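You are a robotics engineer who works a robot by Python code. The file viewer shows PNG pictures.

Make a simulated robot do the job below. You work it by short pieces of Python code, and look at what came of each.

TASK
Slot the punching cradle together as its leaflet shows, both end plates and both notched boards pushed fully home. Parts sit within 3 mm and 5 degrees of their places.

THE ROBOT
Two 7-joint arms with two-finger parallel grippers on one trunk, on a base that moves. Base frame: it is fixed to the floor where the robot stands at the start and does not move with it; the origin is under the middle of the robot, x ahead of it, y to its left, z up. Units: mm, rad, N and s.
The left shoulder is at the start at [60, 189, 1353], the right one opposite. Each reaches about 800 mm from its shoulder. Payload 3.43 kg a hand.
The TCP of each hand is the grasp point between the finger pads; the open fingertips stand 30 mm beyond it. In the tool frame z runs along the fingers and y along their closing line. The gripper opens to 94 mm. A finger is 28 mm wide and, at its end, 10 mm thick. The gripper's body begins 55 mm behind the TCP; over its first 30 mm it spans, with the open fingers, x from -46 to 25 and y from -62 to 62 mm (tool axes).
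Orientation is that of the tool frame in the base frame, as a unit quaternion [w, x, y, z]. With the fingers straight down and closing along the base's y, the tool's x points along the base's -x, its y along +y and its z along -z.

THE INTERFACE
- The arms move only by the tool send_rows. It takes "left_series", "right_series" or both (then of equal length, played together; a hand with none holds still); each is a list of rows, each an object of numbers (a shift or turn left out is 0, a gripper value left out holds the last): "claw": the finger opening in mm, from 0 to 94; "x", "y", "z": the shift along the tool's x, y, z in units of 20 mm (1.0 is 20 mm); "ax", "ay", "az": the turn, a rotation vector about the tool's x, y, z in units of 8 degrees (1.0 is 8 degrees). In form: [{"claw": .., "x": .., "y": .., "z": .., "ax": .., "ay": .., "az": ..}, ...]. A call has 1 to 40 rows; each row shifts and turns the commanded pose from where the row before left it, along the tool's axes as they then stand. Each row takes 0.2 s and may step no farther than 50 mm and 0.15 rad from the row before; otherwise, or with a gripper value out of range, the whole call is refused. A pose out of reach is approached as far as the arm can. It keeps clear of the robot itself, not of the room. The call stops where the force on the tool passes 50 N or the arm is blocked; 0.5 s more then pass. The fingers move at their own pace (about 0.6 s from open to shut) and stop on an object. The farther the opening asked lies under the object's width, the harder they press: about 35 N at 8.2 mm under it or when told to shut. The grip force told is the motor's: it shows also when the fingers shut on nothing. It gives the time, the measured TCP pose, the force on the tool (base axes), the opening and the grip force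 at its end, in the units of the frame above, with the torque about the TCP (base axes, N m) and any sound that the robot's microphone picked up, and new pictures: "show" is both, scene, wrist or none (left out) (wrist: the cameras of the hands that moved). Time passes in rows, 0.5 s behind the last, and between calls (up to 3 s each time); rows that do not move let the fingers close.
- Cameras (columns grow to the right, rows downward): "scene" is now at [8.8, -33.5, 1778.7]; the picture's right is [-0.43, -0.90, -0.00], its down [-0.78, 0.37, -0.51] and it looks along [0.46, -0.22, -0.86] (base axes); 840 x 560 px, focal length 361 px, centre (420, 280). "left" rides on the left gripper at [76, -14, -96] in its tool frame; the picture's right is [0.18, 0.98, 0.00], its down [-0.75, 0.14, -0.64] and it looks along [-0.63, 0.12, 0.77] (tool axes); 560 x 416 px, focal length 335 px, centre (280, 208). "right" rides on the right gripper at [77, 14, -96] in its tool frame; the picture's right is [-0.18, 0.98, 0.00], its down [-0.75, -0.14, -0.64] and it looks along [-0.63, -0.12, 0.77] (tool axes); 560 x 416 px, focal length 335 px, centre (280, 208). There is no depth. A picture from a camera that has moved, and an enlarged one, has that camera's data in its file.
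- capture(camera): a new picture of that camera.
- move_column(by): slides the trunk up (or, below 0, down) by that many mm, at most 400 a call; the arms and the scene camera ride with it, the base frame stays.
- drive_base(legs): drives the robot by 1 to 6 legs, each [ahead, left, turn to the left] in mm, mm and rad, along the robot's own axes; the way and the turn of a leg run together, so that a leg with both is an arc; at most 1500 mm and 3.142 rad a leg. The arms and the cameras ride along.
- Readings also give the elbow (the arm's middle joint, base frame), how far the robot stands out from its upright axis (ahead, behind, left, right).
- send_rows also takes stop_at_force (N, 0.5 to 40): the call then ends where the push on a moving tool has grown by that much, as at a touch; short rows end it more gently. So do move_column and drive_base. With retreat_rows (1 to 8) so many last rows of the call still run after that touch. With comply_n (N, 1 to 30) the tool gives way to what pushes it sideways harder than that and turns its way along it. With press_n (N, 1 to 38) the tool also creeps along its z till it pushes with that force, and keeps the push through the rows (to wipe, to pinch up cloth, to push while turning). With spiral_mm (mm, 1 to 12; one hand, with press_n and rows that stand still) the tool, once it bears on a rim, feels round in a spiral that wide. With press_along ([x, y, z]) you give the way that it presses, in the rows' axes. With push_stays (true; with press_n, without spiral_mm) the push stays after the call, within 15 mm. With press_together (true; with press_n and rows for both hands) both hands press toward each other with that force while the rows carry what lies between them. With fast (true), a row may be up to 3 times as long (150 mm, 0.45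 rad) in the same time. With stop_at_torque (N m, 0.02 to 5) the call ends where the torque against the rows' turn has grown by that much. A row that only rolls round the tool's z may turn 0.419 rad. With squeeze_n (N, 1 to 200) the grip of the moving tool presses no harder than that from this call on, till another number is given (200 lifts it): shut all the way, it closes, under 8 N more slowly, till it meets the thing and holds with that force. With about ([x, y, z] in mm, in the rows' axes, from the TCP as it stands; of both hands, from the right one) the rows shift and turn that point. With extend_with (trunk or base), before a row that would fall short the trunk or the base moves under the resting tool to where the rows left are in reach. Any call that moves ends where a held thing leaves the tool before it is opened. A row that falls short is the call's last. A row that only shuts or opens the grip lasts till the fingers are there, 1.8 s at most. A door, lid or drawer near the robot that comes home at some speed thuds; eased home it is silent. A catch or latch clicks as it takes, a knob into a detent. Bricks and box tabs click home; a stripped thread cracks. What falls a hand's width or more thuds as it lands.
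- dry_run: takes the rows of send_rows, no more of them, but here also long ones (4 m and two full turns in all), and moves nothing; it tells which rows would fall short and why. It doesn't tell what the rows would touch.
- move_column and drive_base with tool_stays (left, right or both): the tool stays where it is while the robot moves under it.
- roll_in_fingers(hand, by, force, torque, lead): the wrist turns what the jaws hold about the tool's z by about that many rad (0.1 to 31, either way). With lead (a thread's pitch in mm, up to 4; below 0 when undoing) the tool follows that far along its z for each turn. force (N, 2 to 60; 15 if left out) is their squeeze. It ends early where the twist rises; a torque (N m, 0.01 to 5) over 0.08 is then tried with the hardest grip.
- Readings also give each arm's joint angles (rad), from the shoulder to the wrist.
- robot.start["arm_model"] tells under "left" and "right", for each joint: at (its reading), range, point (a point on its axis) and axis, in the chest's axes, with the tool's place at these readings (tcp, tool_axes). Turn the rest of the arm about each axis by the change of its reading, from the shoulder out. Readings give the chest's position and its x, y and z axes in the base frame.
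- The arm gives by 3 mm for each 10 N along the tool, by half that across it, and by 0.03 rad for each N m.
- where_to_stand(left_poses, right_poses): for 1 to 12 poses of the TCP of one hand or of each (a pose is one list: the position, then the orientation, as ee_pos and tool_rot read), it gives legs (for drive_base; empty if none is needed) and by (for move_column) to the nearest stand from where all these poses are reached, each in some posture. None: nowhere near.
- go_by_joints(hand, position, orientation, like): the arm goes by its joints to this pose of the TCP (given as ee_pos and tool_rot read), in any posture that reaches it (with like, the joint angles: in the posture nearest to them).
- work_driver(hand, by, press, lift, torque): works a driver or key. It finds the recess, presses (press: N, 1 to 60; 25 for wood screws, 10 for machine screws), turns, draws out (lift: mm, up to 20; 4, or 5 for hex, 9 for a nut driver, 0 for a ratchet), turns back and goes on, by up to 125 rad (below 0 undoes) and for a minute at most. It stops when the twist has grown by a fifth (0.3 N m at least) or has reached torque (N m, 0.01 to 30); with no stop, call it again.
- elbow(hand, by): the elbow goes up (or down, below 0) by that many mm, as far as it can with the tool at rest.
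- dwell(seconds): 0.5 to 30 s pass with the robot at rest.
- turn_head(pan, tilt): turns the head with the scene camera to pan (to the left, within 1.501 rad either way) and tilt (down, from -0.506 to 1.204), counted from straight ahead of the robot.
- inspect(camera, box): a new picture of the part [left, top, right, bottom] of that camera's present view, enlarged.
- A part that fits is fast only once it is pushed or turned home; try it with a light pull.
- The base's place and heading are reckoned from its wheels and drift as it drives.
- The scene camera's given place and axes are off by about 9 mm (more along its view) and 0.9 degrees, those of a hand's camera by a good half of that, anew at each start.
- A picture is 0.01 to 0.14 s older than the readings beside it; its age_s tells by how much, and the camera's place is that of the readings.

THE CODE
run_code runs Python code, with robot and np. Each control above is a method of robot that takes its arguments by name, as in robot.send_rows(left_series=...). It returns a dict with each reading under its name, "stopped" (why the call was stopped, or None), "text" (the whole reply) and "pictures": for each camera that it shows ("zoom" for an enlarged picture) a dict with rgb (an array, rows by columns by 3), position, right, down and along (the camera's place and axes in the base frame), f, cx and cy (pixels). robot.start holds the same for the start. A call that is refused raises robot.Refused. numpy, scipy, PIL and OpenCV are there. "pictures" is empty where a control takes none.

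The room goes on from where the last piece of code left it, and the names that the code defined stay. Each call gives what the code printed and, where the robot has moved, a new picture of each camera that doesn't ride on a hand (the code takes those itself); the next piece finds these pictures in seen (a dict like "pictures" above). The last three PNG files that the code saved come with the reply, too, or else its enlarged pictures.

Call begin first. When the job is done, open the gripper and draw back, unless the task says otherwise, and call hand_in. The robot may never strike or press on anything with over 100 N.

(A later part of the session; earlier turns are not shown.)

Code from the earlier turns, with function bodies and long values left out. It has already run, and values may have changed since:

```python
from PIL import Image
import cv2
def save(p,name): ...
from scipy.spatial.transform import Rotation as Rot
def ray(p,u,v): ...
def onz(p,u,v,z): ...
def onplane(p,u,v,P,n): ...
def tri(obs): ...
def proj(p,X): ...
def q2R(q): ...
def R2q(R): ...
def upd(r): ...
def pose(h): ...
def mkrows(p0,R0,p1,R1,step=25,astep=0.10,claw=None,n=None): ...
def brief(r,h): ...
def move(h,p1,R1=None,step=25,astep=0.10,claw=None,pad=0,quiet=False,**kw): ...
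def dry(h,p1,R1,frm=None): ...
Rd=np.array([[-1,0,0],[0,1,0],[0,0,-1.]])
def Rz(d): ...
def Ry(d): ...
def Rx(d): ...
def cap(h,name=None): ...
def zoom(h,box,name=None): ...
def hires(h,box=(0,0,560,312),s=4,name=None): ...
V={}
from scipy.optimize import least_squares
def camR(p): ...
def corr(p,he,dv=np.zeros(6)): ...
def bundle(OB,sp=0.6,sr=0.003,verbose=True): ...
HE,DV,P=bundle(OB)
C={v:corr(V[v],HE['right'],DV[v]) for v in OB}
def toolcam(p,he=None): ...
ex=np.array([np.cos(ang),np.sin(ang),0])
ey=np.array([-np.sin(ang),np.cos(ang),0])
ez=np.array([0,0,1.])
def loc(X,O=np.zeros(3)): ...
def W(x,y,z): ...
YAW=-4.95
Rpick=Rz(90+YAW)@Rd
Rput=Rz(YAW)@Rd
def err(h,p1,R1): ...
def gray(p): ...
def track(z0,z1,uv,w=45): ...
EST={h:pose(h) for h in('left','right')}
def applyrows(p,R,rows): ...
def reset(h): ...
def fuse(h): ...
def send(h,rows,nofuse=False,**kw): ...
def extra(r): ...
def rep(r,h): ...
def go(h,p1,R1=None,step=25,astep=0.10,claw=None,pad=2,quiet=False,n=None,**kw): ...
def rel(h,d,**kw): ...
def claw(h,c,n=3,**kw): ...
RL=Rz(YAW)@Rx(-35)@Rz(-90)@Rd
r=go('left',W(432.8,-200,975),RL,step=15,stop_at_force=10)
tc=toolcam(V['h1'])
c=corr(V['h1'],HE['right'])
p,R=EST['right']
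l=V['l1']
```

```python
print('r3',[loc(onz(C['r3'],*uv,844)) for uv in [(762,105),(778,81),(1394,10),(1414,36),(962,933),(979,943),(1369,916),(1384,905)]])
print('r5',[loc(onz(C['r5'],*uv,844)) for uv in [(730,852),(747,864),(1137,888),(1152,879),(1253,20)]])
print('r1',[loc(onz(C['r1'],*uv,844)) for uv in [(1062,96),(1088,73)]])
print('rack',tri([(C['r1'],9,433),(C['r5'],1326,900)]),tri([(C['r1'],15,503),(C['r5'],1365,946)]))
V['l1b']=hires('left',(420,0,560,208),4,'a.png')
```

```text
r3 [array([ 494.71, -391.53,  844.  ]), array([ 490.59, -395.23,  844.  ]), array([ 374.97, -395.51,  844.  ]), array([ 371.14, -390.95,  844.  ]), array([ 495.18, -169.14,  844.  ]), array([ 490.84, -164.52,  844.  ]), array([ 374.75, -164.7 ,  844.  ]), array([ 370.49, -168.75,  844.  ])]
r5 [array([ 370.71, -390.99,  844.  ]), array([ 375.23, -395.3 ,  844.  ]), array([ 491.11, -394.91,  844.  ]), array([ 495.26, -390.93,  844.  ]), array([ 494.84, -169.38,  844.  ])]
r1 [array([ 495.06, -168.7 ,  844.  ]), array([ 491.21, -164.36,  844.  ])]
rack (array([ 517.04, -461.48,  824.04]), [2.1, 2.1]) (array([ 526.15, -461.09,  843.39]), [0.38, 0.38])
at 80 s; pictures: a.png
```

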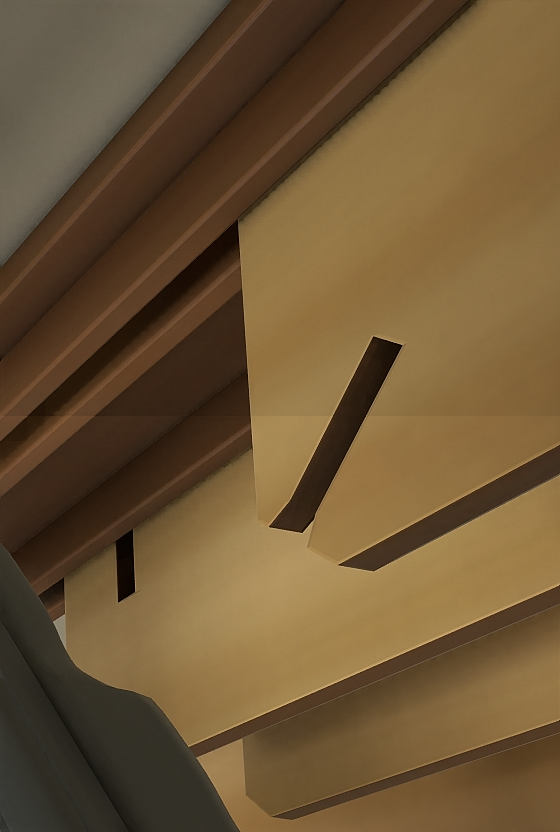

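```python
RW=np.array([ex,ey,ez]).T
class Body:
    def __init__(s,p,R,sp,sr): s.p=np.array(p,float);s.R=np.array(R);s.sp=np.ones(3)*sp;s.sr=np.radians(np.ones(3)*sr)
    def at(s,d): return s.p+RW@d[:3],Rot.from_rotvec(RW@d[3:]).as_matrix()@s.R
def fit(cams,bodies,obs,verbose=True,sig=1.2):
    # cams: name->(list of views, sp, sr); obs: (view, body, point or (A,B), uv)
    cn=list(cams);bn=list(bodies)
    vid={id(v):i for i,c in enumerate(cn) for v in cams[c][0]}
    def res(x,lab=None):
        x=x.reshape(-1,6);o=[];cc={}
        B={b:bodies[b].at(x[len(cn)+i]) for i,b in enumerate(bn)};B['w']=(np.zeros(3),RW)
        for v,b,X,uv in obs:
            if id(v) not in cc: cc[id(v)]=corr(v,HE[v['hand']],x[vid[id(v)]])
            q=cc[id(v)];p,R=B[b];X=np.array(X,float)
            if X.ndim==1: e=proj(q,p+R@X)-uv
            else:
                n=np.cross(p+R@X[0]-q['position'],p+R@X[1]-q['position']);n=np.array([n@q['right'],n@q['down'],n@q['along']])
                e=np.array([(n[0]*(uv[0]-q['cx'])+n[1]*(uv[1]-q['cy'])+n[2]*q['f'])/np.hypot(n[0],n[1])])
            o+=list(e/sig)
            if lab is not None: lab.append((b,uv,e))
        for i,c in enumerate(cn): o+=list(x[i,:3]/cams[c][1])+list(x[i,3:]/np.radians(cams[c][2]))
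        for i,b in enumerate(bn): o+=list(x[len(cn)+i,:3]/bodies[b].sp)+list(x[len(cn)+i,3:]/bodies[b].sr)
        return np.array(o)
    n=len(cn)+len(bn)
    s=least_squares(res,np.zeros(6*n),loss='soft_l1',x_scale=np.tile([1,1,1,.005,.005,.005],n))
    x=s.x.reshape(-1,6);lab=[];res(s.x,lab)
    sd=np.sqrt(np.diag(np.linalg.inv(s.jac.T@s.jac))).reshape(-1,6)
    out={b:bodies[b].at(x[len(cn)+i]) for i,b in enumerate(bn)}
    for i,c in enumerate(cn): out[c]=x[i]
    if verbose:
        for i,c in enumerate(cn): print('cam',c,loc(x[i,:3]),np.degrees(loc(x[i,3:])))
        for i,b in enumerate(bn): print(b,loc(out[b][0]),'rot',np.degrees(x[len(cn)+i,3:]),'sd',sd[len(cn)+i,:3],np.degrees(sd[len(cn)+i,3:]))
        print('rms',np.sqrt(np.mean([e@e for _,_,e in lab])).round(2),[(b,uv,e) for b,uv,e in lab if np.linalg.norm(e)>2.5])
    return out
# base frame: origin top centre
def SL(n):
    return [{'n':-51.75,'f':51.75}[n[1]],{'R':-1,'L':1}[n[0]]*(85.27+{'o':3.37,'i':-3.37}[n[2]]),0]
BASE=(W(432.85,-280.05,844),RW)
l,lb=V['l1'],V['l1b']
obs=[(l,'base',SL('Rni'),(277,368)),(l,'base',SL('Rno'),(275,385)),(l,'base',SL('Rfi'),(718,443)),(l,'base',SL('Rfo'),(714,458)),
(l,'base',(-62.1,-111.1,0),(238,428)),(l,'base',(-57.9,-115.3,0),(259,440)),(l,'base',(62.1,-111.1,0),(729,511)),
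(l,'base',((-62.1,0,0),(-62.1,9,0)),(178,0)),(l,'base',((62.1,0,0),(62.1,9,0)),(1023,0)),
(lb,'w',(570.5,-238.6,881.6),(374,336)),(lb,'w',(570.5,-234.0,886.5),(406,345)),(lb,'w',(570.5,-248.4,914),(338,565)),(lb,'w',(620.5,-368.7,859),(117,602)),(lb,'w',(620.5,-362,859),(135,594))]
HE['left']=np.zeros(6)
o=fit({'l':([l,lb],30,5)},{'base':Body(*BASE,0.01,0.01)},obs)
q=corr(l,HE['left'],o['l']);R0=camR(l)
HE['left']=np.r_[R0.T@(q['position']-l['position']),Rot.from_matrix(R0.T@camR(q)).as_rotvec()];print(HE['left'][:3],np.degrees(HE['left'][3:]))
c=corr(l,HE['left'])
print('plate by left',[loc(onplane(c,*uv,W(0,-362,0),ey)) for uv in [(250,506),(263,498),(693,567),(702,578),(331,739),(350,764),(578,774),(554,793),(198,804)]])
```

```text
cam l [ 3.18 -7.13  6.67] [-0.59 -0.43  0.18]
base [ 432.85 -280.05  844.  ] rot [-0.  0.  0.] sd [0.01 0.01 0.01] [0.01 0.01 0.01]
rms 1.87 [('base', (718, 443), array([2.75, 1.53])), ('base', (1023, 0), array([-3.41]))]
[0.93 7.19 5.39] [-0.66  0.2   0.3 ]
plate by left [array([ 380.79, -362.  ,  878.74]), array([ 383.24, -362.  ,  876.35]), array([ 480.26, -362.  ,  876.28]), array([ 482.54, -362.  ,  878.64]), array([ 405.42, -362.  ,  929.  ]), array([ 410.09, -362.  ,  933.88]), array([ 458.54, -362.  ,  929.1 ]), array([ 453.76, -362.  ,  934.08]), array([ 380.73, -362.  ,  946.82])]
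at 80 s; pictures: none, as the robot has not moved
```

```python
r=go('right',W(432.8,-365.6,917.5),Rput,step=5,stop_at_force=5)
V['l2']=hires('left',(190,60,330,164),4,'b.png')
V['h2']=hires('right',(210,0,350,208),4,'c.png')
```

```text
right t 81.5 loc [ 433.94 -365.32  918.  ] F [-0.98 -0.29  1.1 ] T [-0.03 -0.    0.02] gap 9.6 34.9 stop: None []
at 82 s; pictures: scene, b.png, c.png
```

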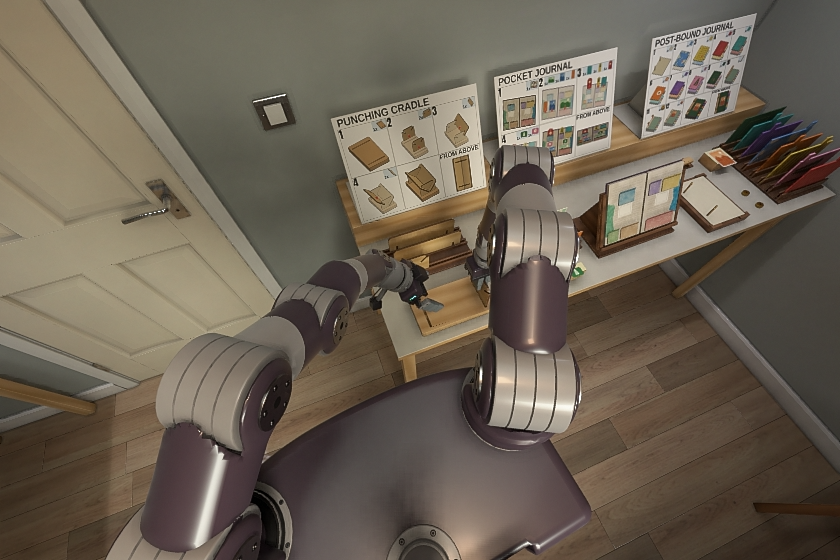

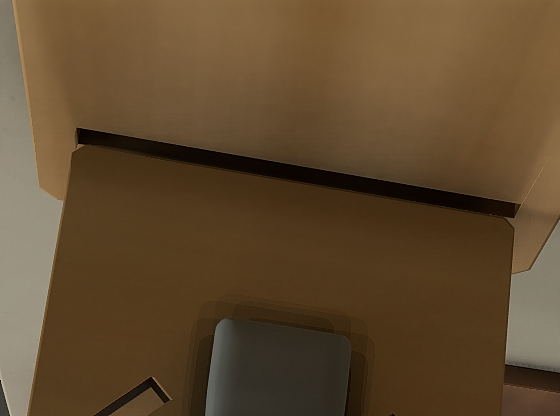

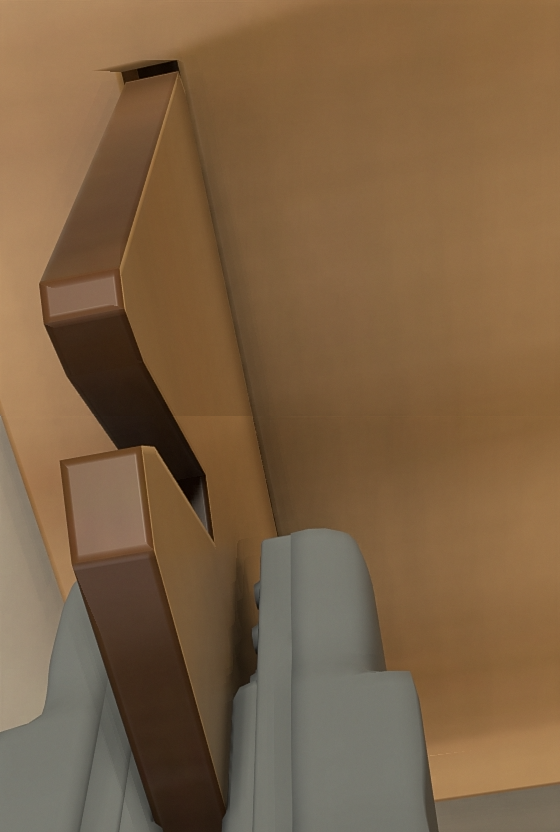

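```python
def PL(n,sx,sy):
    x,z={'b':(48.7,0),'c':(51.1,2.4),'h':(51.1,70.2),'l':(26.8,52.7),'u':(22.1,57.6),'k':(41.8,79.6),'t':(36.5,85.1)}[n]
    return (sx*x,sy*2.95,z)
h,l=V['h2'],V['l2']
obs=[(h,'p',PL('c',-1,1),(178,72)),(h,'p',PL('c',-1,-1),(126,82)),(h,'p',PL('h',-1,1),(121,267)),(h,'p',PL('h',-1,-1),(39,284)),
(h,'p',PL('l',-1,1),(205,473)),(h,'p',PL('u',-1,1),(214,543)),(h,'p',PL('k',-1,1),(144,446)),(h,'p',PL('k',-1,-1),(61,460)),(h,'p',PL('t',-1,1),(153,553)),(h,'p',PL('t',-1,-1),(73,566)),
(h,'p',(PL('b',-1,1),PL('b',1,1)),(276,533)),
(h,'base',SL('Rno'),(121,72)),(h,'base',SL('Rni'),(178,60)),(h,'base',((62.1,0,0),(62.1,9,0)),(440,799)),(h,'base',((62.1,0,0),(62.1,9,0)),(559,787)),(h,'base',((0,-115.3,0),(9,-115.3,0)),(2,405)),(h,'base',((0,-115.3,0),(9,-115.3,0)),(66,598)),
(l,'base',SL('Rni'),(77,128)),(l,'base',SL('Rno'),(75,145)),(l,'base',SL('Rfi'),(518,203)),(l,'base',SL('Rfo'),(514,218)),
(l,'p',PL('c',-1,1),(72,153)),(l,'p',PL('b',-1,1),(85,145)),(l,'p',PL('b',1,1),(504,218)),(l,'p',PL('c',1,1),(514,229)),(l,'p',PL('l',-1,1),(152,376)),(l,'p',PL('u',-1,1),(172,400))]
o=fit({'h':([h],1,.25),'l':([l],1,.25)},{'base':Body(*BASE,0.01,0.01),'p':Body(W(432.85,-365.3,848),RW,10,5)},obs)
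```

```text
cam h [ 0.75 -0.17 -0.82] [-0.2   0.01 -0.34]
cam l [-0.51  0.34  0.35] [ 0.01 -0.2  -0.04]
base [ 432.85 -280.05  844.  ] rot [0. 0. 0.] sd [0.01 0.01 0.01] [0.01 0.01 0.01]
p [ 432.22 -365.13  848.18] rot [-0.26  0.13 -0.68] sd [0.13 0.21 0.27] [0.3  0.17 0.22]
rms 1.73 [('p', (153, 553), array([ 0.93, -3.24])), ('p', (73, 566), array([-0.22, -2.58])), ('base', (440, 799), array([-2.56])), ('base', (559, 787), array([2.98])), ('base', (75, 145), array([ 2.83, -0.35])), ('base', (518, 203), array([3.29, 0.37]))]
at 82 s; pictures: none, as the robot has not moved
```

```python
p,R=EST['right']
r=go('right',p+W(0.6,-0.2,-2),Rz(0.45)@R,step=1)
zoom('right',(225,5,295,57),'a.png')
r=rel('right',[0,0,-7],step=0.7,stop_at_force=4)
zoom('left',(190,60,330,164),'b.png');zoom('right',(225,5,295,57),'c.png')
```

```text
right t 82.8 loc [ 433.87 -366.83  916.7 ] F [ 0.58  1.46 -0.2 ] T [-0.01 -0.01  0.  ] gap 9.6 34.8 stop: None []
right t 84.4 loc [ 434.15 -367.71  914.2 ] F [-0.21  0.08  1.3 ] T [-0.02 -0.05  0.  ] gap 9.6 34.6 stop: stopped in row 5 (right hand): the force on the tool changed by as much as was asked; the commanded pose now lies on the row's line, as far along as the tool got ["stopped in row 5 (right hand): the force on the tool changed by as much as was asked; the commanded pose now lies on the row's line, as far along as the tool got"]
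at 84 s; pictures: scene, a.png, b.png, c.png
```

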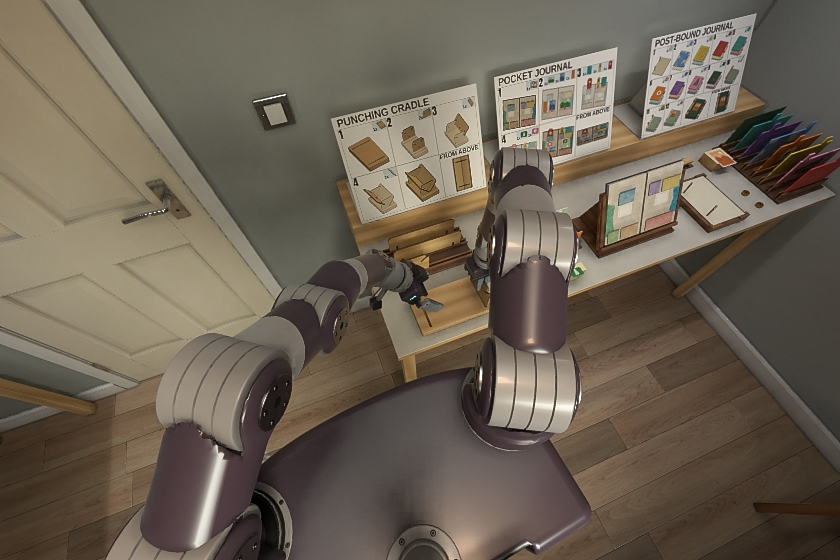

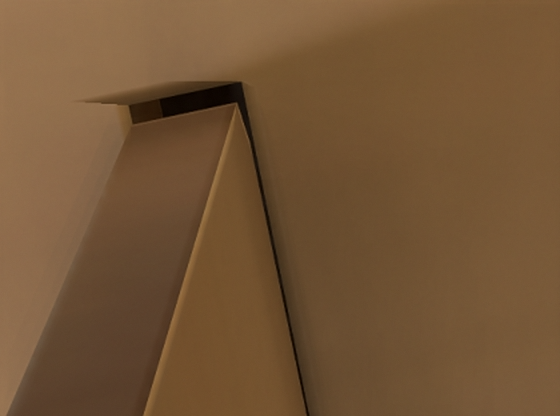

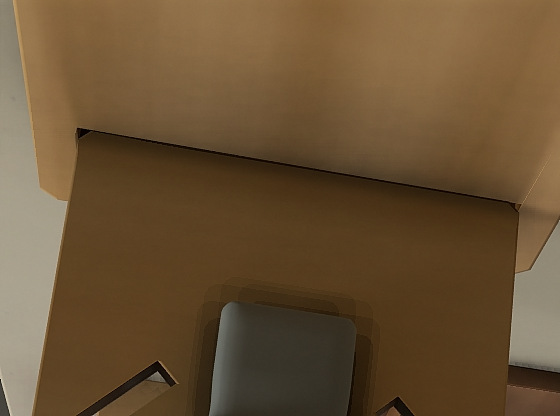

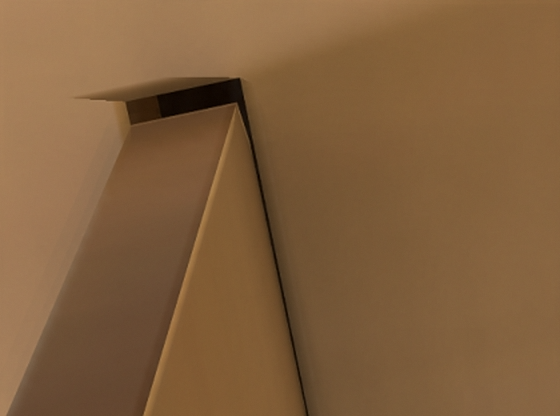

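```python
def meanF(h,t=1.5):
    r=upd(robot.dwell(seconds=t));print('  mean F',loc(r[h+'_force']),'T',np.round(loc(r[h+'_ft_torque']),3).tolist(),'pos',loc(r[h+'_ee_pos']));return r
meanF('right')
r=rel('right',[0,0,-2],step=0.5,pad=4)
meanF('right')
zoom('left',(195,75,245,112),'a.png');zoom('left',(285,90,335,127),'b.png');zoom('right',(225,5,295,57),'c.png')
```

```text
mean F [-0.52  0.26  1.4 ] T [0.003, -0.04, -0.01] pos [ 434.25 -367.7   914.2 ]
right t 87.6 loc [ 434.12 -367.41  914.1 ] F [-0.58 -0.25  6.1 ] T [-0.   -0.09 -0.01] gap 9.6 35.0 stop: None []
  mean F [ 0.26 -0.68  6.5 ] T [-0.016, -0.052, 0.0] pos [ 434.11 -367.31  914.1 ]
at 89 s; pictures: scene, a.png, b.png, c.png
```

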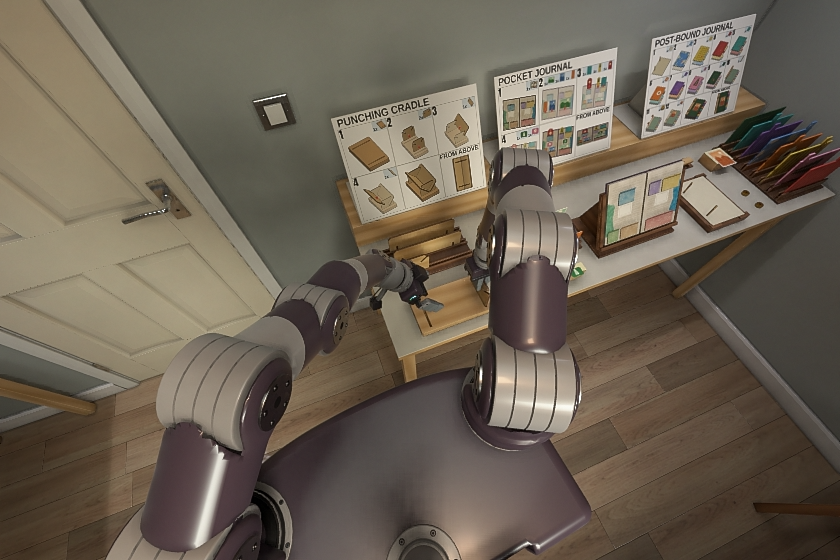

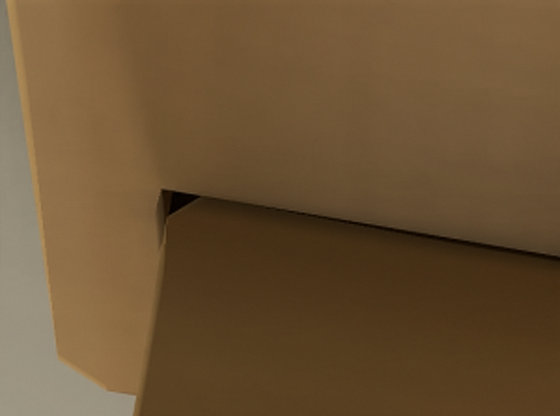

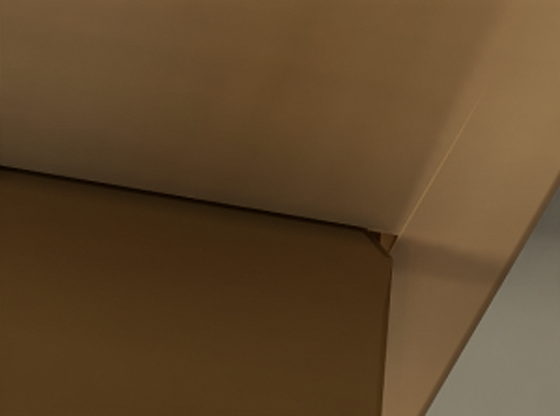

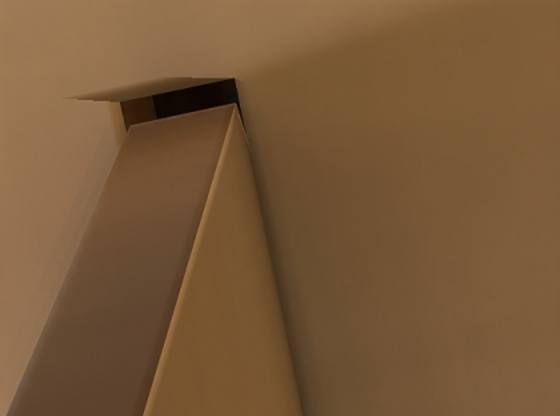

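```python
def nudge(h,d=(0,0,0),rot=(0,0,0),n=2,pad=2,**kw):
    p,R=EST[h];R1=Rot.from_rotvec(RW@np.radians(rot)).as_matrix()@R
    r=send(h,mkrows(p,R,p+W(*d),R1,n=n)+[{}]*pad,nofuse=True,**kw);print(d,rot,end=' ');rep(r,h);return r
nudge('right',(-0.4,0,0.4),(0,0,0.25))
nudge('right',(0,0,0),(0,0,0.25))
zoom('left',(195,75,245,112),'a.png');zoom('left',(285,90,335,127),'b.png');zoom('right',(225,5,295,57),'c.png')
```

```text
(-0.4, 0, 0.4) (0, 0, 0.25) right t 90.0 loc [ 434.03 -367.52  914.1 ] F [0.26 0.42 3.3 ] T [ 0.02 -0.09 -0.03] gap 9.6 34.9 stop: None []
(0, 0, 0) (0, 0, 0.25) right t 90.9 loc [ 433.65 -367.75  914.  ] F [0.45 0.54 2.6 ] T [ 0.04 -0.05 -0.02] gap 9.6 35.3 stop: None []
at 91 s; pictures: scene, a.png, b.png, c.png
```

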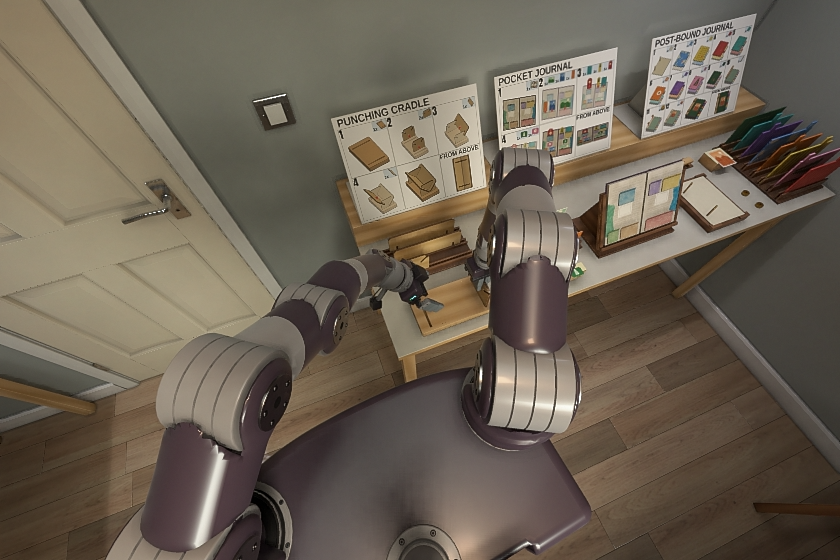

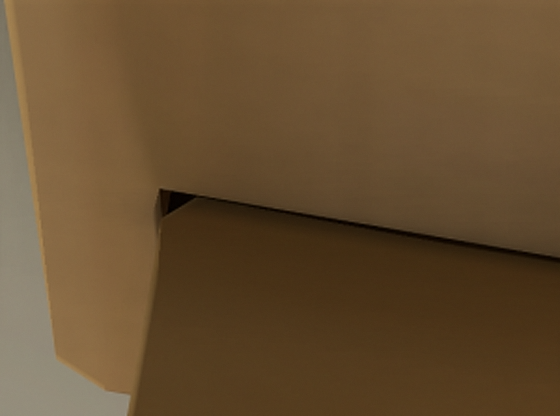

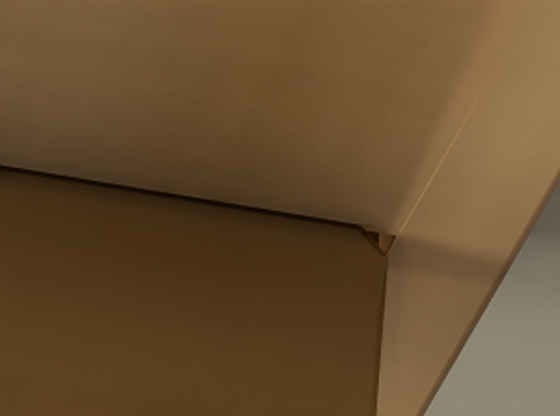

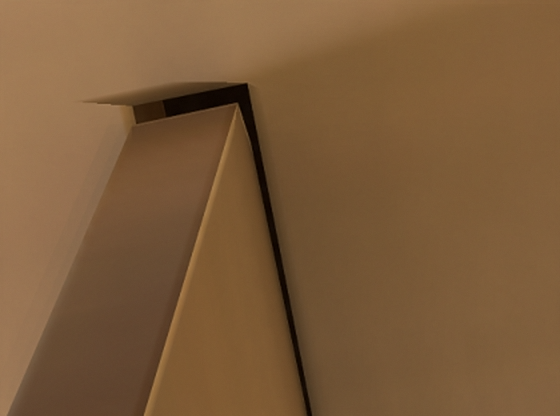

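```python
def gapprof(p,rows,u0f,w=14):
    g=gray(p);out=[]
    for v in rows:
        u0=int(u0f(v));s=g[v-3:v+4,u0-w:u0+w]
        s=np.mean([np.interp(np.arange(2*w)+(k-3)*0.21,np.arange(2*w),s[k]) for k in range(7)],0)
        bg=np.linspace(s[:3].mean(),s[-3:].mean(),2*w);out.append(round(float(np.sum((bg-s)/(bg-12))),1))
    return out
def edgeview(name='a.png'):
    z=hires('right',(225,5,295,161),8,name)
    return z
z=edgeview()
print(gapprof(z,range(170,1000,80),lambda v:257+(v-170)*0.212))
```

```text
[10.2, 9.1, 8.3, 8.0, 6.6, 6.1, 5.3, 4.8, 4.1, 4.0, 3.7]
at 91 s; pictures: a.png
```

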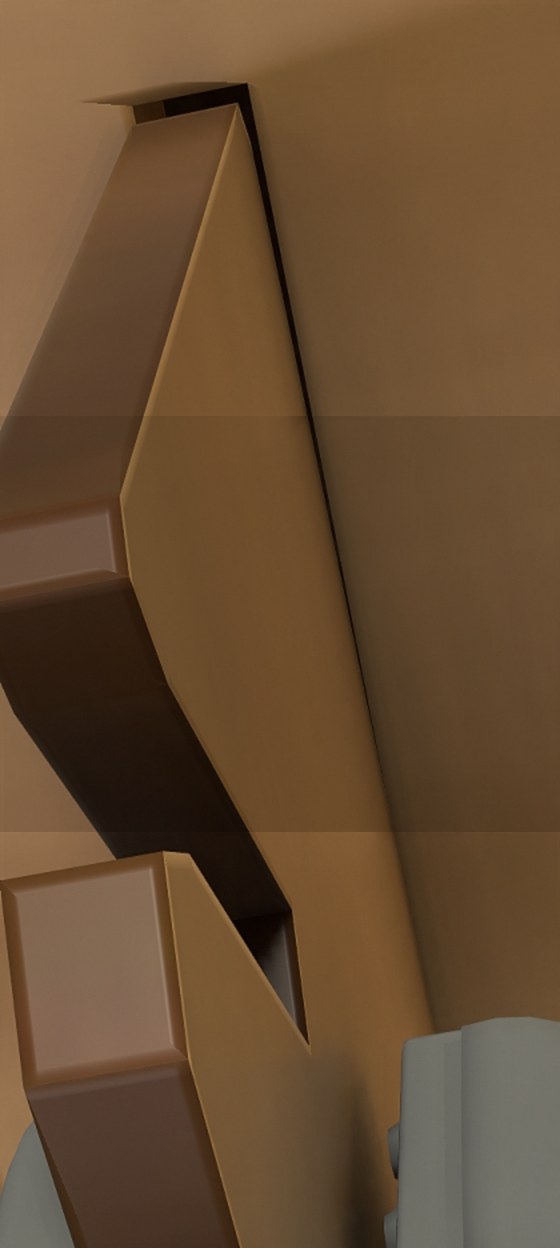

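```python
nudge('right',(0,-0.4,0),(0,0,-0.7),n=4,pad=3)
z=edgeview()
```

```text
(0, -0.4, 0) (0, 0, -0.7) right t 92.4 loc [ 433.23 -367.49  912.4 ] F [-0.43 -0.84  0.3 ] T [ 0.01 -0.01  0.  ] gap 9.6 34.8 stop: None []
at 92 s; pictures: scene, a.png
```

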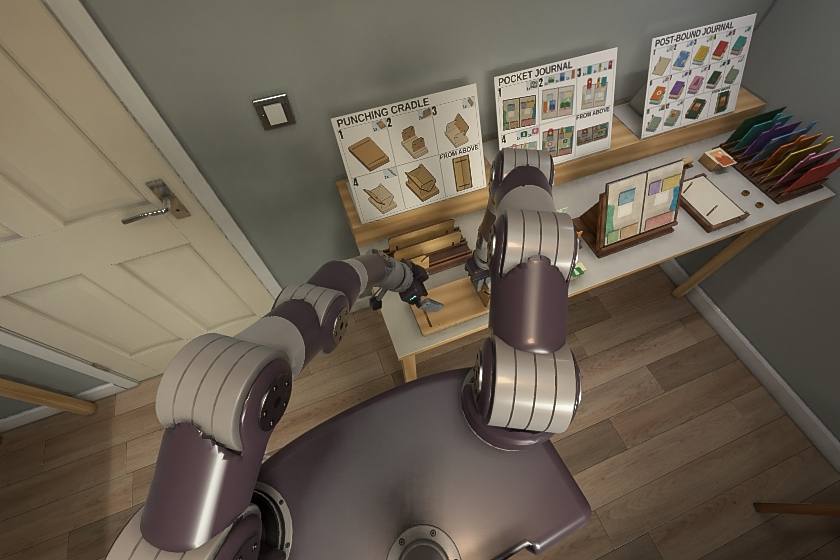

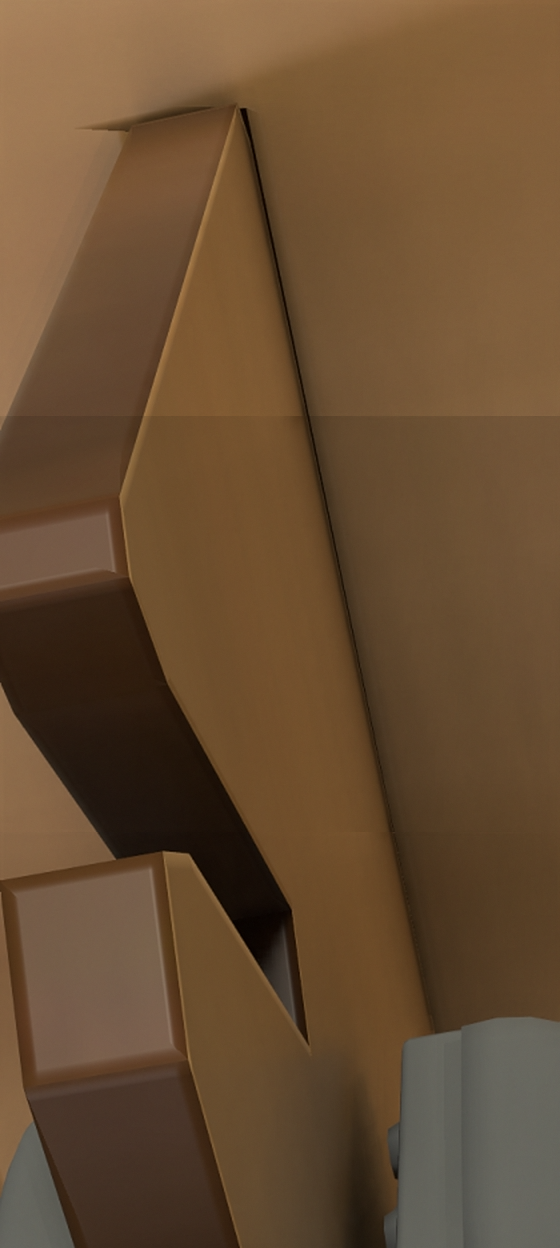

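```python
for i in range(12):
    r=nudge('right',(0,0,-2),n=2,pad=2)
    if r['right_force'][2]>9 or np.hypot(*r['right_force'][:2])>6: break
zoom('left',(190,60,330,164),'b.png')
```

```text
(0, 0, -2) (0, 0, 0) right t 93.3 loc [ 433.09 -365.9   911.  ] F [-0.93  0.32 -0.5 ] T [-0.07  0.03 -0.03] gap 9.6 35.3 stop: None []
(0, 0, -2) (0, 0, 0) right t 94.2 loc [ 433.28 -368.09  908.  ] F [-0.43  0.36 -0.1 ] T [ 0.   -0.02  0.02] gap 9.6 35.0 stop: None []
(0, 0, -2) (0, 0, 0) right t 95.1 loc [ 433.91 -367.23  906.7 ] F [ 0.13 -0.39 -0.1 ] T [ 0.02 -0.04 -0.01] gap 9.6 34.9 stop: None []
(0, 0, -2) (0, 0, 0) right t 96.0 loc [ 433.58 -366.96  904.  ] F [0.88 0.28 0.5 ] T [ 0.06 -0.09 -0.01] gap 9.6 35.0 stop: None []
(0, 0, -2) (0, 0, 0) right t 96.9 loc [ 432.99 -367.11  902.6 ] F [ 0.78 -2.04 -0.1 ] T [-0.08 -0.08 -0.07] gap 9.6 35.2 stop: None []
(0, 0, -2) (0, 0, 0) right t 97.8 loc [ 433.85 -365.43  900.9 ] F [ 0.17 -0.79  0.3 ] T [-0.03 -0.   -0.07] gap 9.6 35.4 stop: None []
(0, 0, -2) (0, 0, 0) right t 98.7 loc [ 433.84 -365.33  900.7 ] F [-1.32 -1.02  3.2 ] T [-0.09  0.   -0.06] gap 9.6 34.2 stop: None []
(0, 0, -2) (0, 0, 0) right t 99.6 loc [ 433.87 -365.63  900.6 ] F [-0.12  0.19  8.7 ] T [ 0.06  0.07 -0.01] gap 9.6 35.4 stop: None []
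(0, 0, -2) (0, 0, 0) right t 100.5 loc [ 433.79 -365.93  900.6 ] F [-0.19  1.09 13.7 ] T [ 0.08  0.03 -0.02] gap 9.6 34.8 stop: None []
at 101 s; pictures: scene, b.png
```

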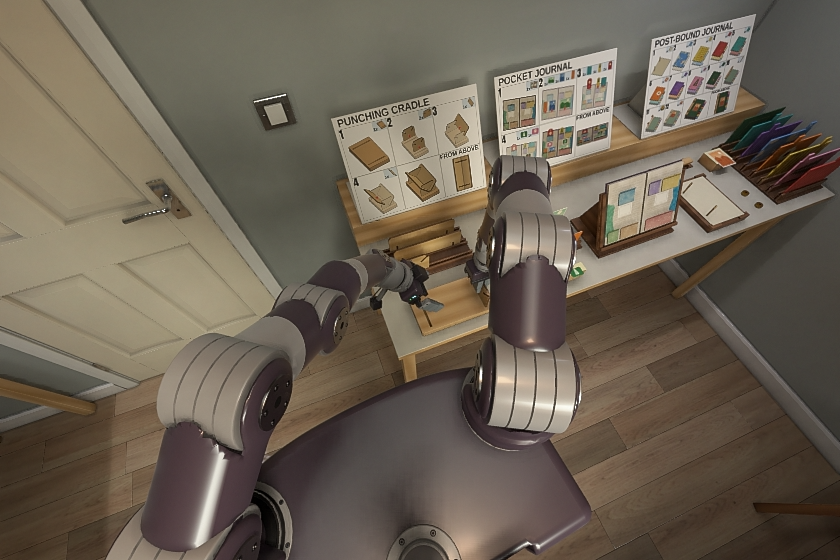

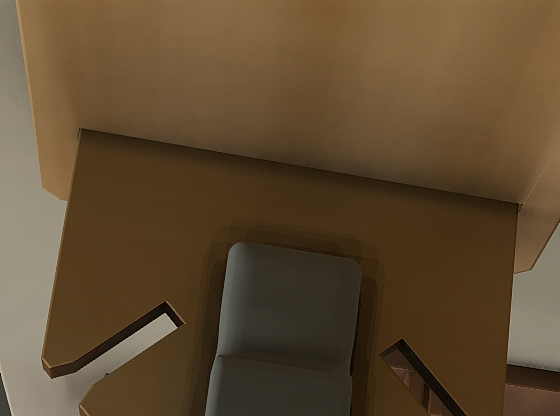

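```python
def crop(p,box,s,name):
    im=Image.fromarray(p['rgb']).crop(box);im=im.resize((im.width*s,im.height*s),Image.BICUBIC)
    a=(np.asarray(im)/255.)**0.6*255;Image.fromarray(a.astype('uint8')).save(name)
def overlay(p,segs,box,s,name,gam=0.6):
    im=Image.fromarray(p['rgb']).crop(box);im=im.resize((im.width*s,im.height*s),Image.BICUBIC)
    a=np.ascontiguousarray(((np.asarray(im)/255.)**gam*255).astype('uint8'))
    for X,lab in segs:
        u=(proj(p,X)-np.array(box[:2]))*s
        cv2.circle(a,(int(u[0]),int(u[1])),2,(0,255,0),-1);cv2.putText(a,str(lab),(int(u[0])+5,int(u[1])+3),0,0.35,(255,255,255))
    Image.fromarray(a).save(name)
overlay(C['r1'],[(P['Lfo']-[0,0,d],d) for d in range(0,22,2)],(890,0,990,80),7,'a.png')
overlay(C['r5'],[(P['Lni']-[0,0,d],d) for d in range(0,22,4)],(650,80,750,160),7,'b.png')
overlay(C['r3'],[(P['Rni']-[0,0,d],d) for d in range(0,22,4)],(1290,150,1390,230),7,'c.png')
```

```text
at 101 s; pictures: a.png, b.png, c.png
```

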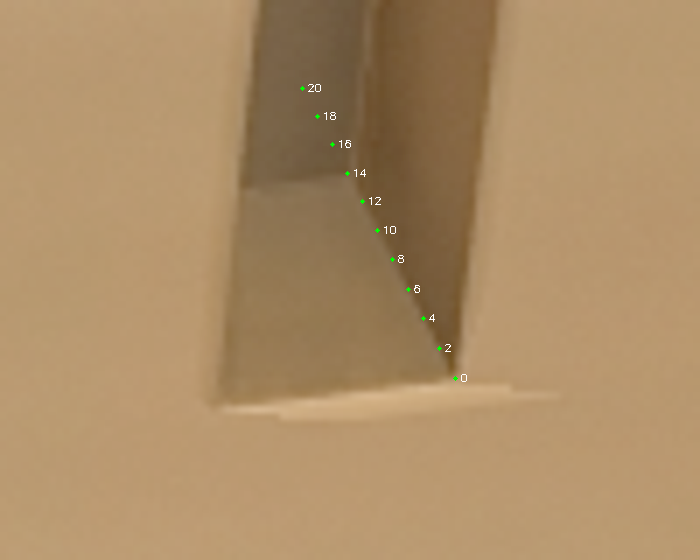

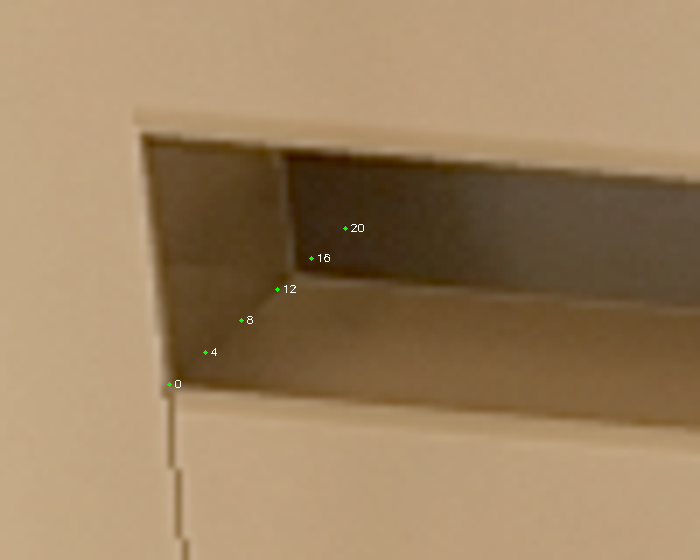

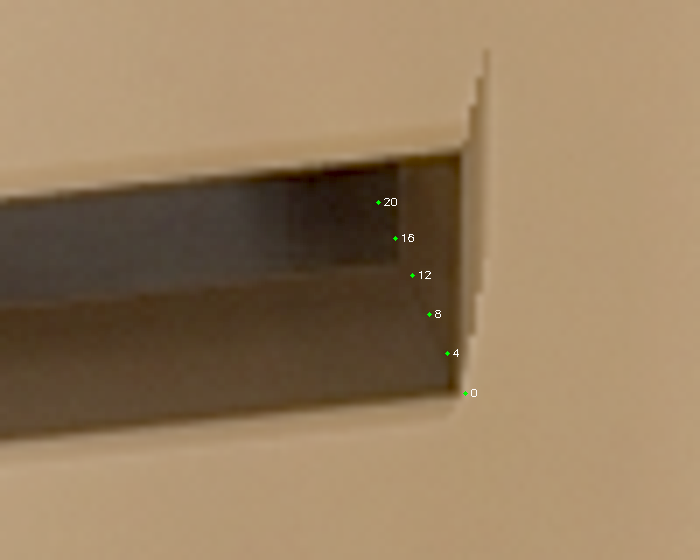

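```python
r=nudge('right',(0,0,-2),n=2,pad=2)
r=nudge('right',(0,0,-2),n=2,pad=2)
za=zoom('left',(190,60,330,164),'a.png')
r=nudge('right',(0,0,8),n=4,pad=2)
r=claw('right',30,3)
r=rel('right',[0,0,70],step=10)
zb=zoom('left',(190,60,330,164),'b.png')
V['h3']=hires('right',(210,0,350,208),4,'c.png')
```

```text
(0, 0, -2) (0, 0, 0) right t 101.6 loc [ 433.99 -365.92  900.5 ] F [-0.84  1.63 18.8 ] T [0.14 0.1  0.05] gap 9.6 35.2 stop: None []
(0, 0, -2) (0, 0, 0) right t 102.5 loc [ 434.18 -365.8   900.5 ] F [-2.9  -0.15 22.8 ] T [ 0.01  0.14 -0.03] gap 9.6 35.0 stop: None []
(0, 0, 8) (0, 0, 0) right t 103.8 loc [ 433.56 -366.76  901.1 ] F [1.3  0.11 2.5 ] T [ 0.04 -0.01  0.04] gap 9.6 35.1 stop: None []
right t 105.0 loc [ 433.23 -367.49  898.5 ] F [-0.65 -0.66  0.  ] T [-0.02  0.01  0.01] gap 30.5 0.0 stop: None []
right t 107.2 loc [ 433.94 -366.52  968.  ] F [ 0.2   0.02 -1.  ] T [ 0.    0.   -0.01] gap 30.5 0.0 stop: None []
at 107 s; pictures: scene, a.png, b.png, c.png
```

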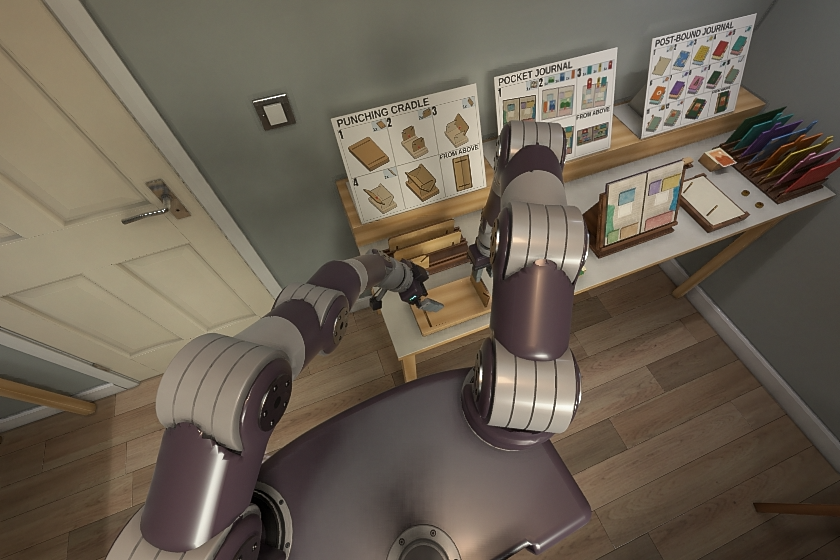

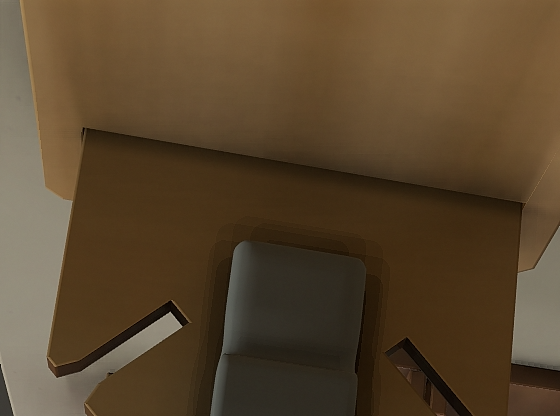

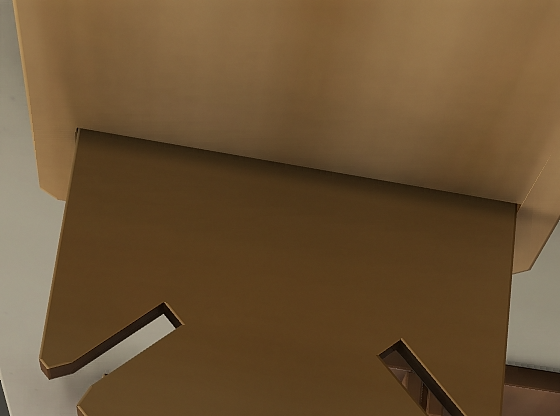

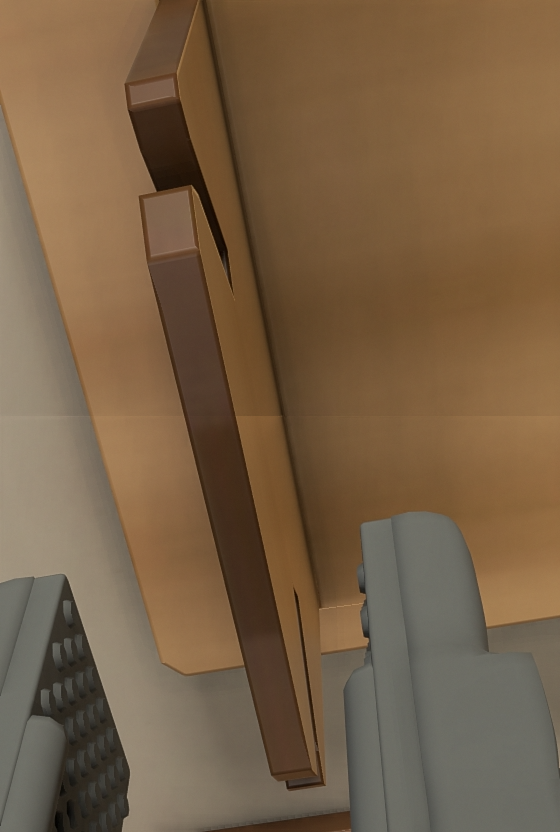

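```python
r=go('left',W(432.8,-25,980),RL)
r=go('right',W(450,-350,1005),Rput)
r=go('right',W(573.4,-211.85,1005),Rpick)
r=go('right',W(573.4,-211.85,955),Rpick,step=12)
V['g4']=hires('right',(210,0,350,208),4,'a.png')
c=corr(V['g4'],HE['right'])
print([proj(c,W(570.5,y,z)) for y,z in [(-248.4,914),(-253.6,908.5),(-263,899.2)]])
```

```text
left t 109.5 loc [431.88 -25.13 978.9 ] F [ 1.03 -0.31  0.4 ] T [ 0.01  0.   -0.01] gap 93.9 0.1 stop: None []
right t 110.4 loc [ 450.52 -349.33 1003.7 ] F [-0.66 -0.46  0.1 ] T [-0.01 -0.02  0.  ] gap 30.5 0.0 stop: None []
right t 114.4 loc [ 574.7 -211.6 1004.5] F [-0.03 -0.81  0.8 ] T [-0.01  0.01 -0.02] gap 30.5 0.0 stop: None []
right t 115.9 loc [ 572.86 -211.16  955.2 ] F [-0.24 -0.72 -0.6 ] T [-0.01 -0.   -0.03] gap 30.5 0.0 stop: None []
[array([182.72, 283.64]), array([173.85, 214.75]), array([157.66,  93.96])]
at 116 s; pictures: scene, a.png
```

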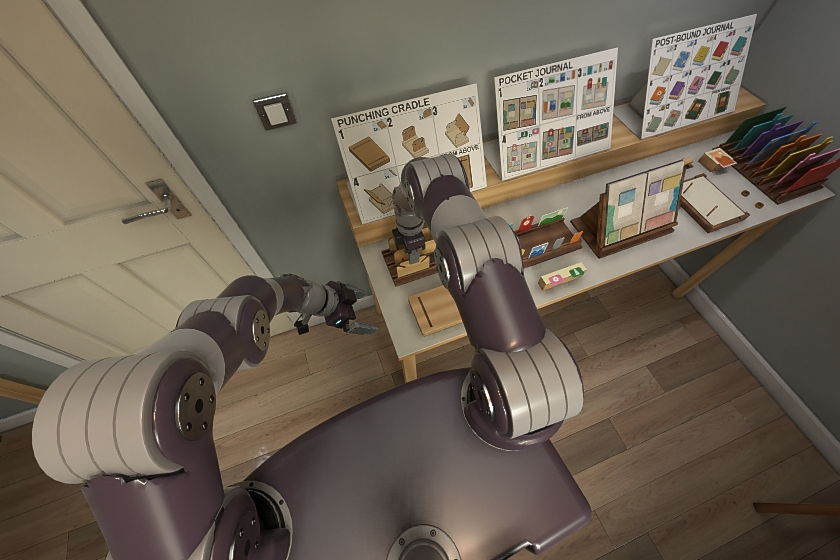

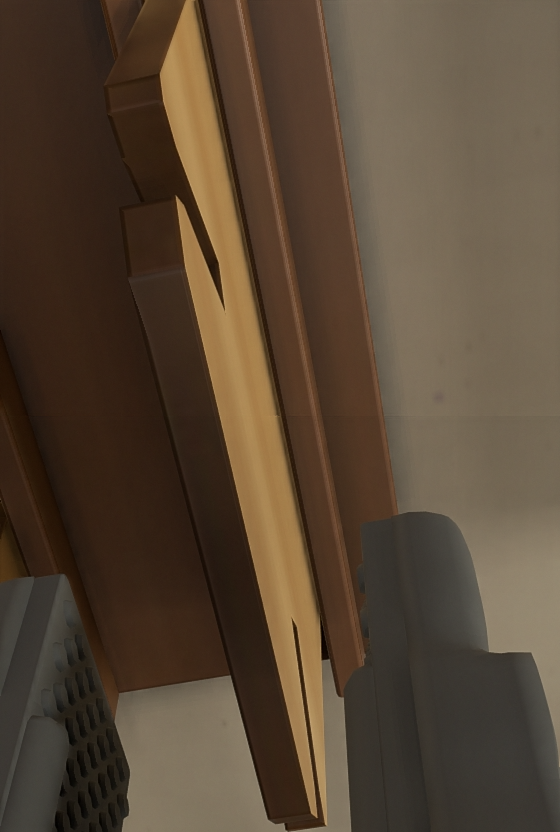

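```python
r=go('right',W(573.6,-212.3,899),Rpick,step=5,stop_at_force=8)
if not r['stopped']:
    r=claw('right',14,2)
    r=claw('right',0,5)
    r=rel('right',[0,0,25],step=4,stop_at_force=10)
    if not r['stopped']: r=rel('right',[0,0,85],step=12)
V['g5']=hires('right',(210,0,350,208),4,'a.png')
```

```text
right t 118.9 loc [ 572.38 -210.3   897.9 ] F [-0.57 -0.35 -0.5 ] T [ 0.01 -0.05  0.02] gap 30.5 0.0 stop: None []
right t 119.9 loc [ 572.7  -210.47  897.6 ] F [-0.83  0.33 -0.4 ] T [ 0.03 -0.01 -0.01] gap 14.6 0.0 stop: None []
right t 121.5 loc [ 572.31 -210.6   898.  ] F [-0.62  0.15  0.5 ] T [ 0.02  0.01 -0.01] gap 9.4 34.7 stop: None []
right t 123.6 loc [ 573.5 -211.6  922.3] F [-0.19 -0.12  0.5 ] T [-0.02 -0.01  0.01] gap 9.4 35.1 stop: None []
right t 125.7 loc [ 572.56 -211.18 1008.3 ] F [-0.08 -0.21 -0.3 ] T [ 0.   -0.01 -0.02] gap 9.4 34.9 stop: None []
at 126 s; pictures: scene, a.png
```

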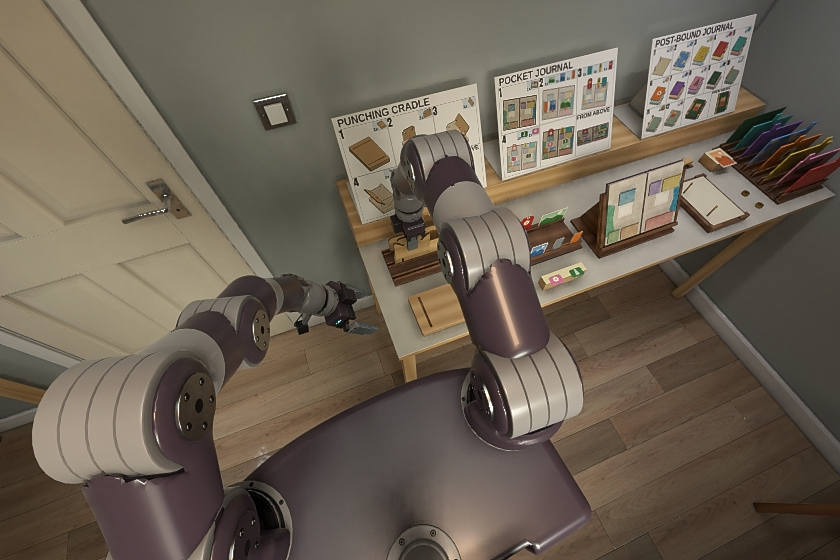

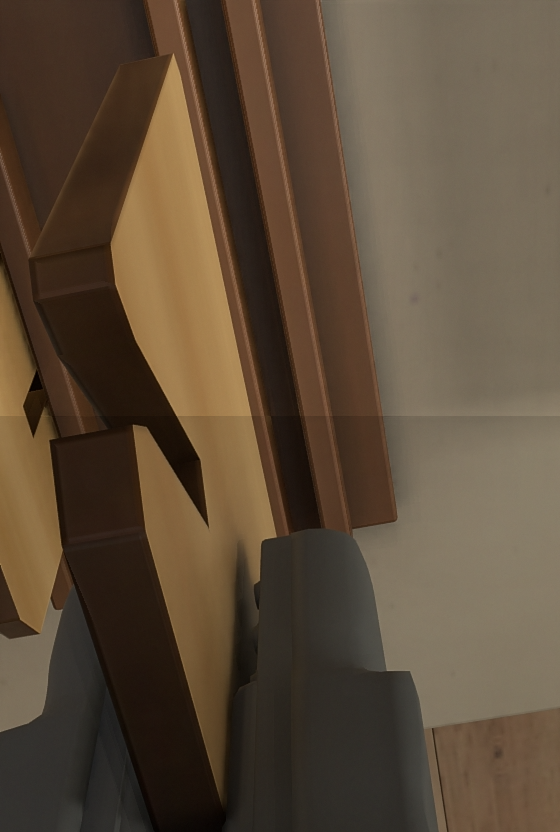

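```python
r=go('right',W(434.6,-195.0,1008),Rput)
r=go('right',W(434.6,-195.0,940),Rput,step=12)
r=go('right',W(434.6,-195.0,917),Rput,step=4,stop_at_force=5)
V['l3']=hires('left',(190,60,330,164),4,'b.png')
V['h4']=hires('right',(210,0,350,208),4,'c.png')
```

```text
right t 129.4 loc [ 434.84 -193.7  1007.9 ] F [-0.43  0.36 -1.2 ] T [0.02 0.02 0.03] gap 9.4 35.0 stop: None []
right t 131.1 loc [ 432.04 -195.05  938.  ] F [-0.11  1.3  -0.2 ] T [ 0.01 -0.04  0.03] gap 9.4 34.8 stop: None []
right t 132.9 loc [ 434.97 -194.09  916.8 ] F [ 0.23 -0.38  0.8 ] T [ 0.   -0.04 -0.02] gap 9.4 34.6 stop: None []
at 133 s; pictures: scene, b.png, c.png
```

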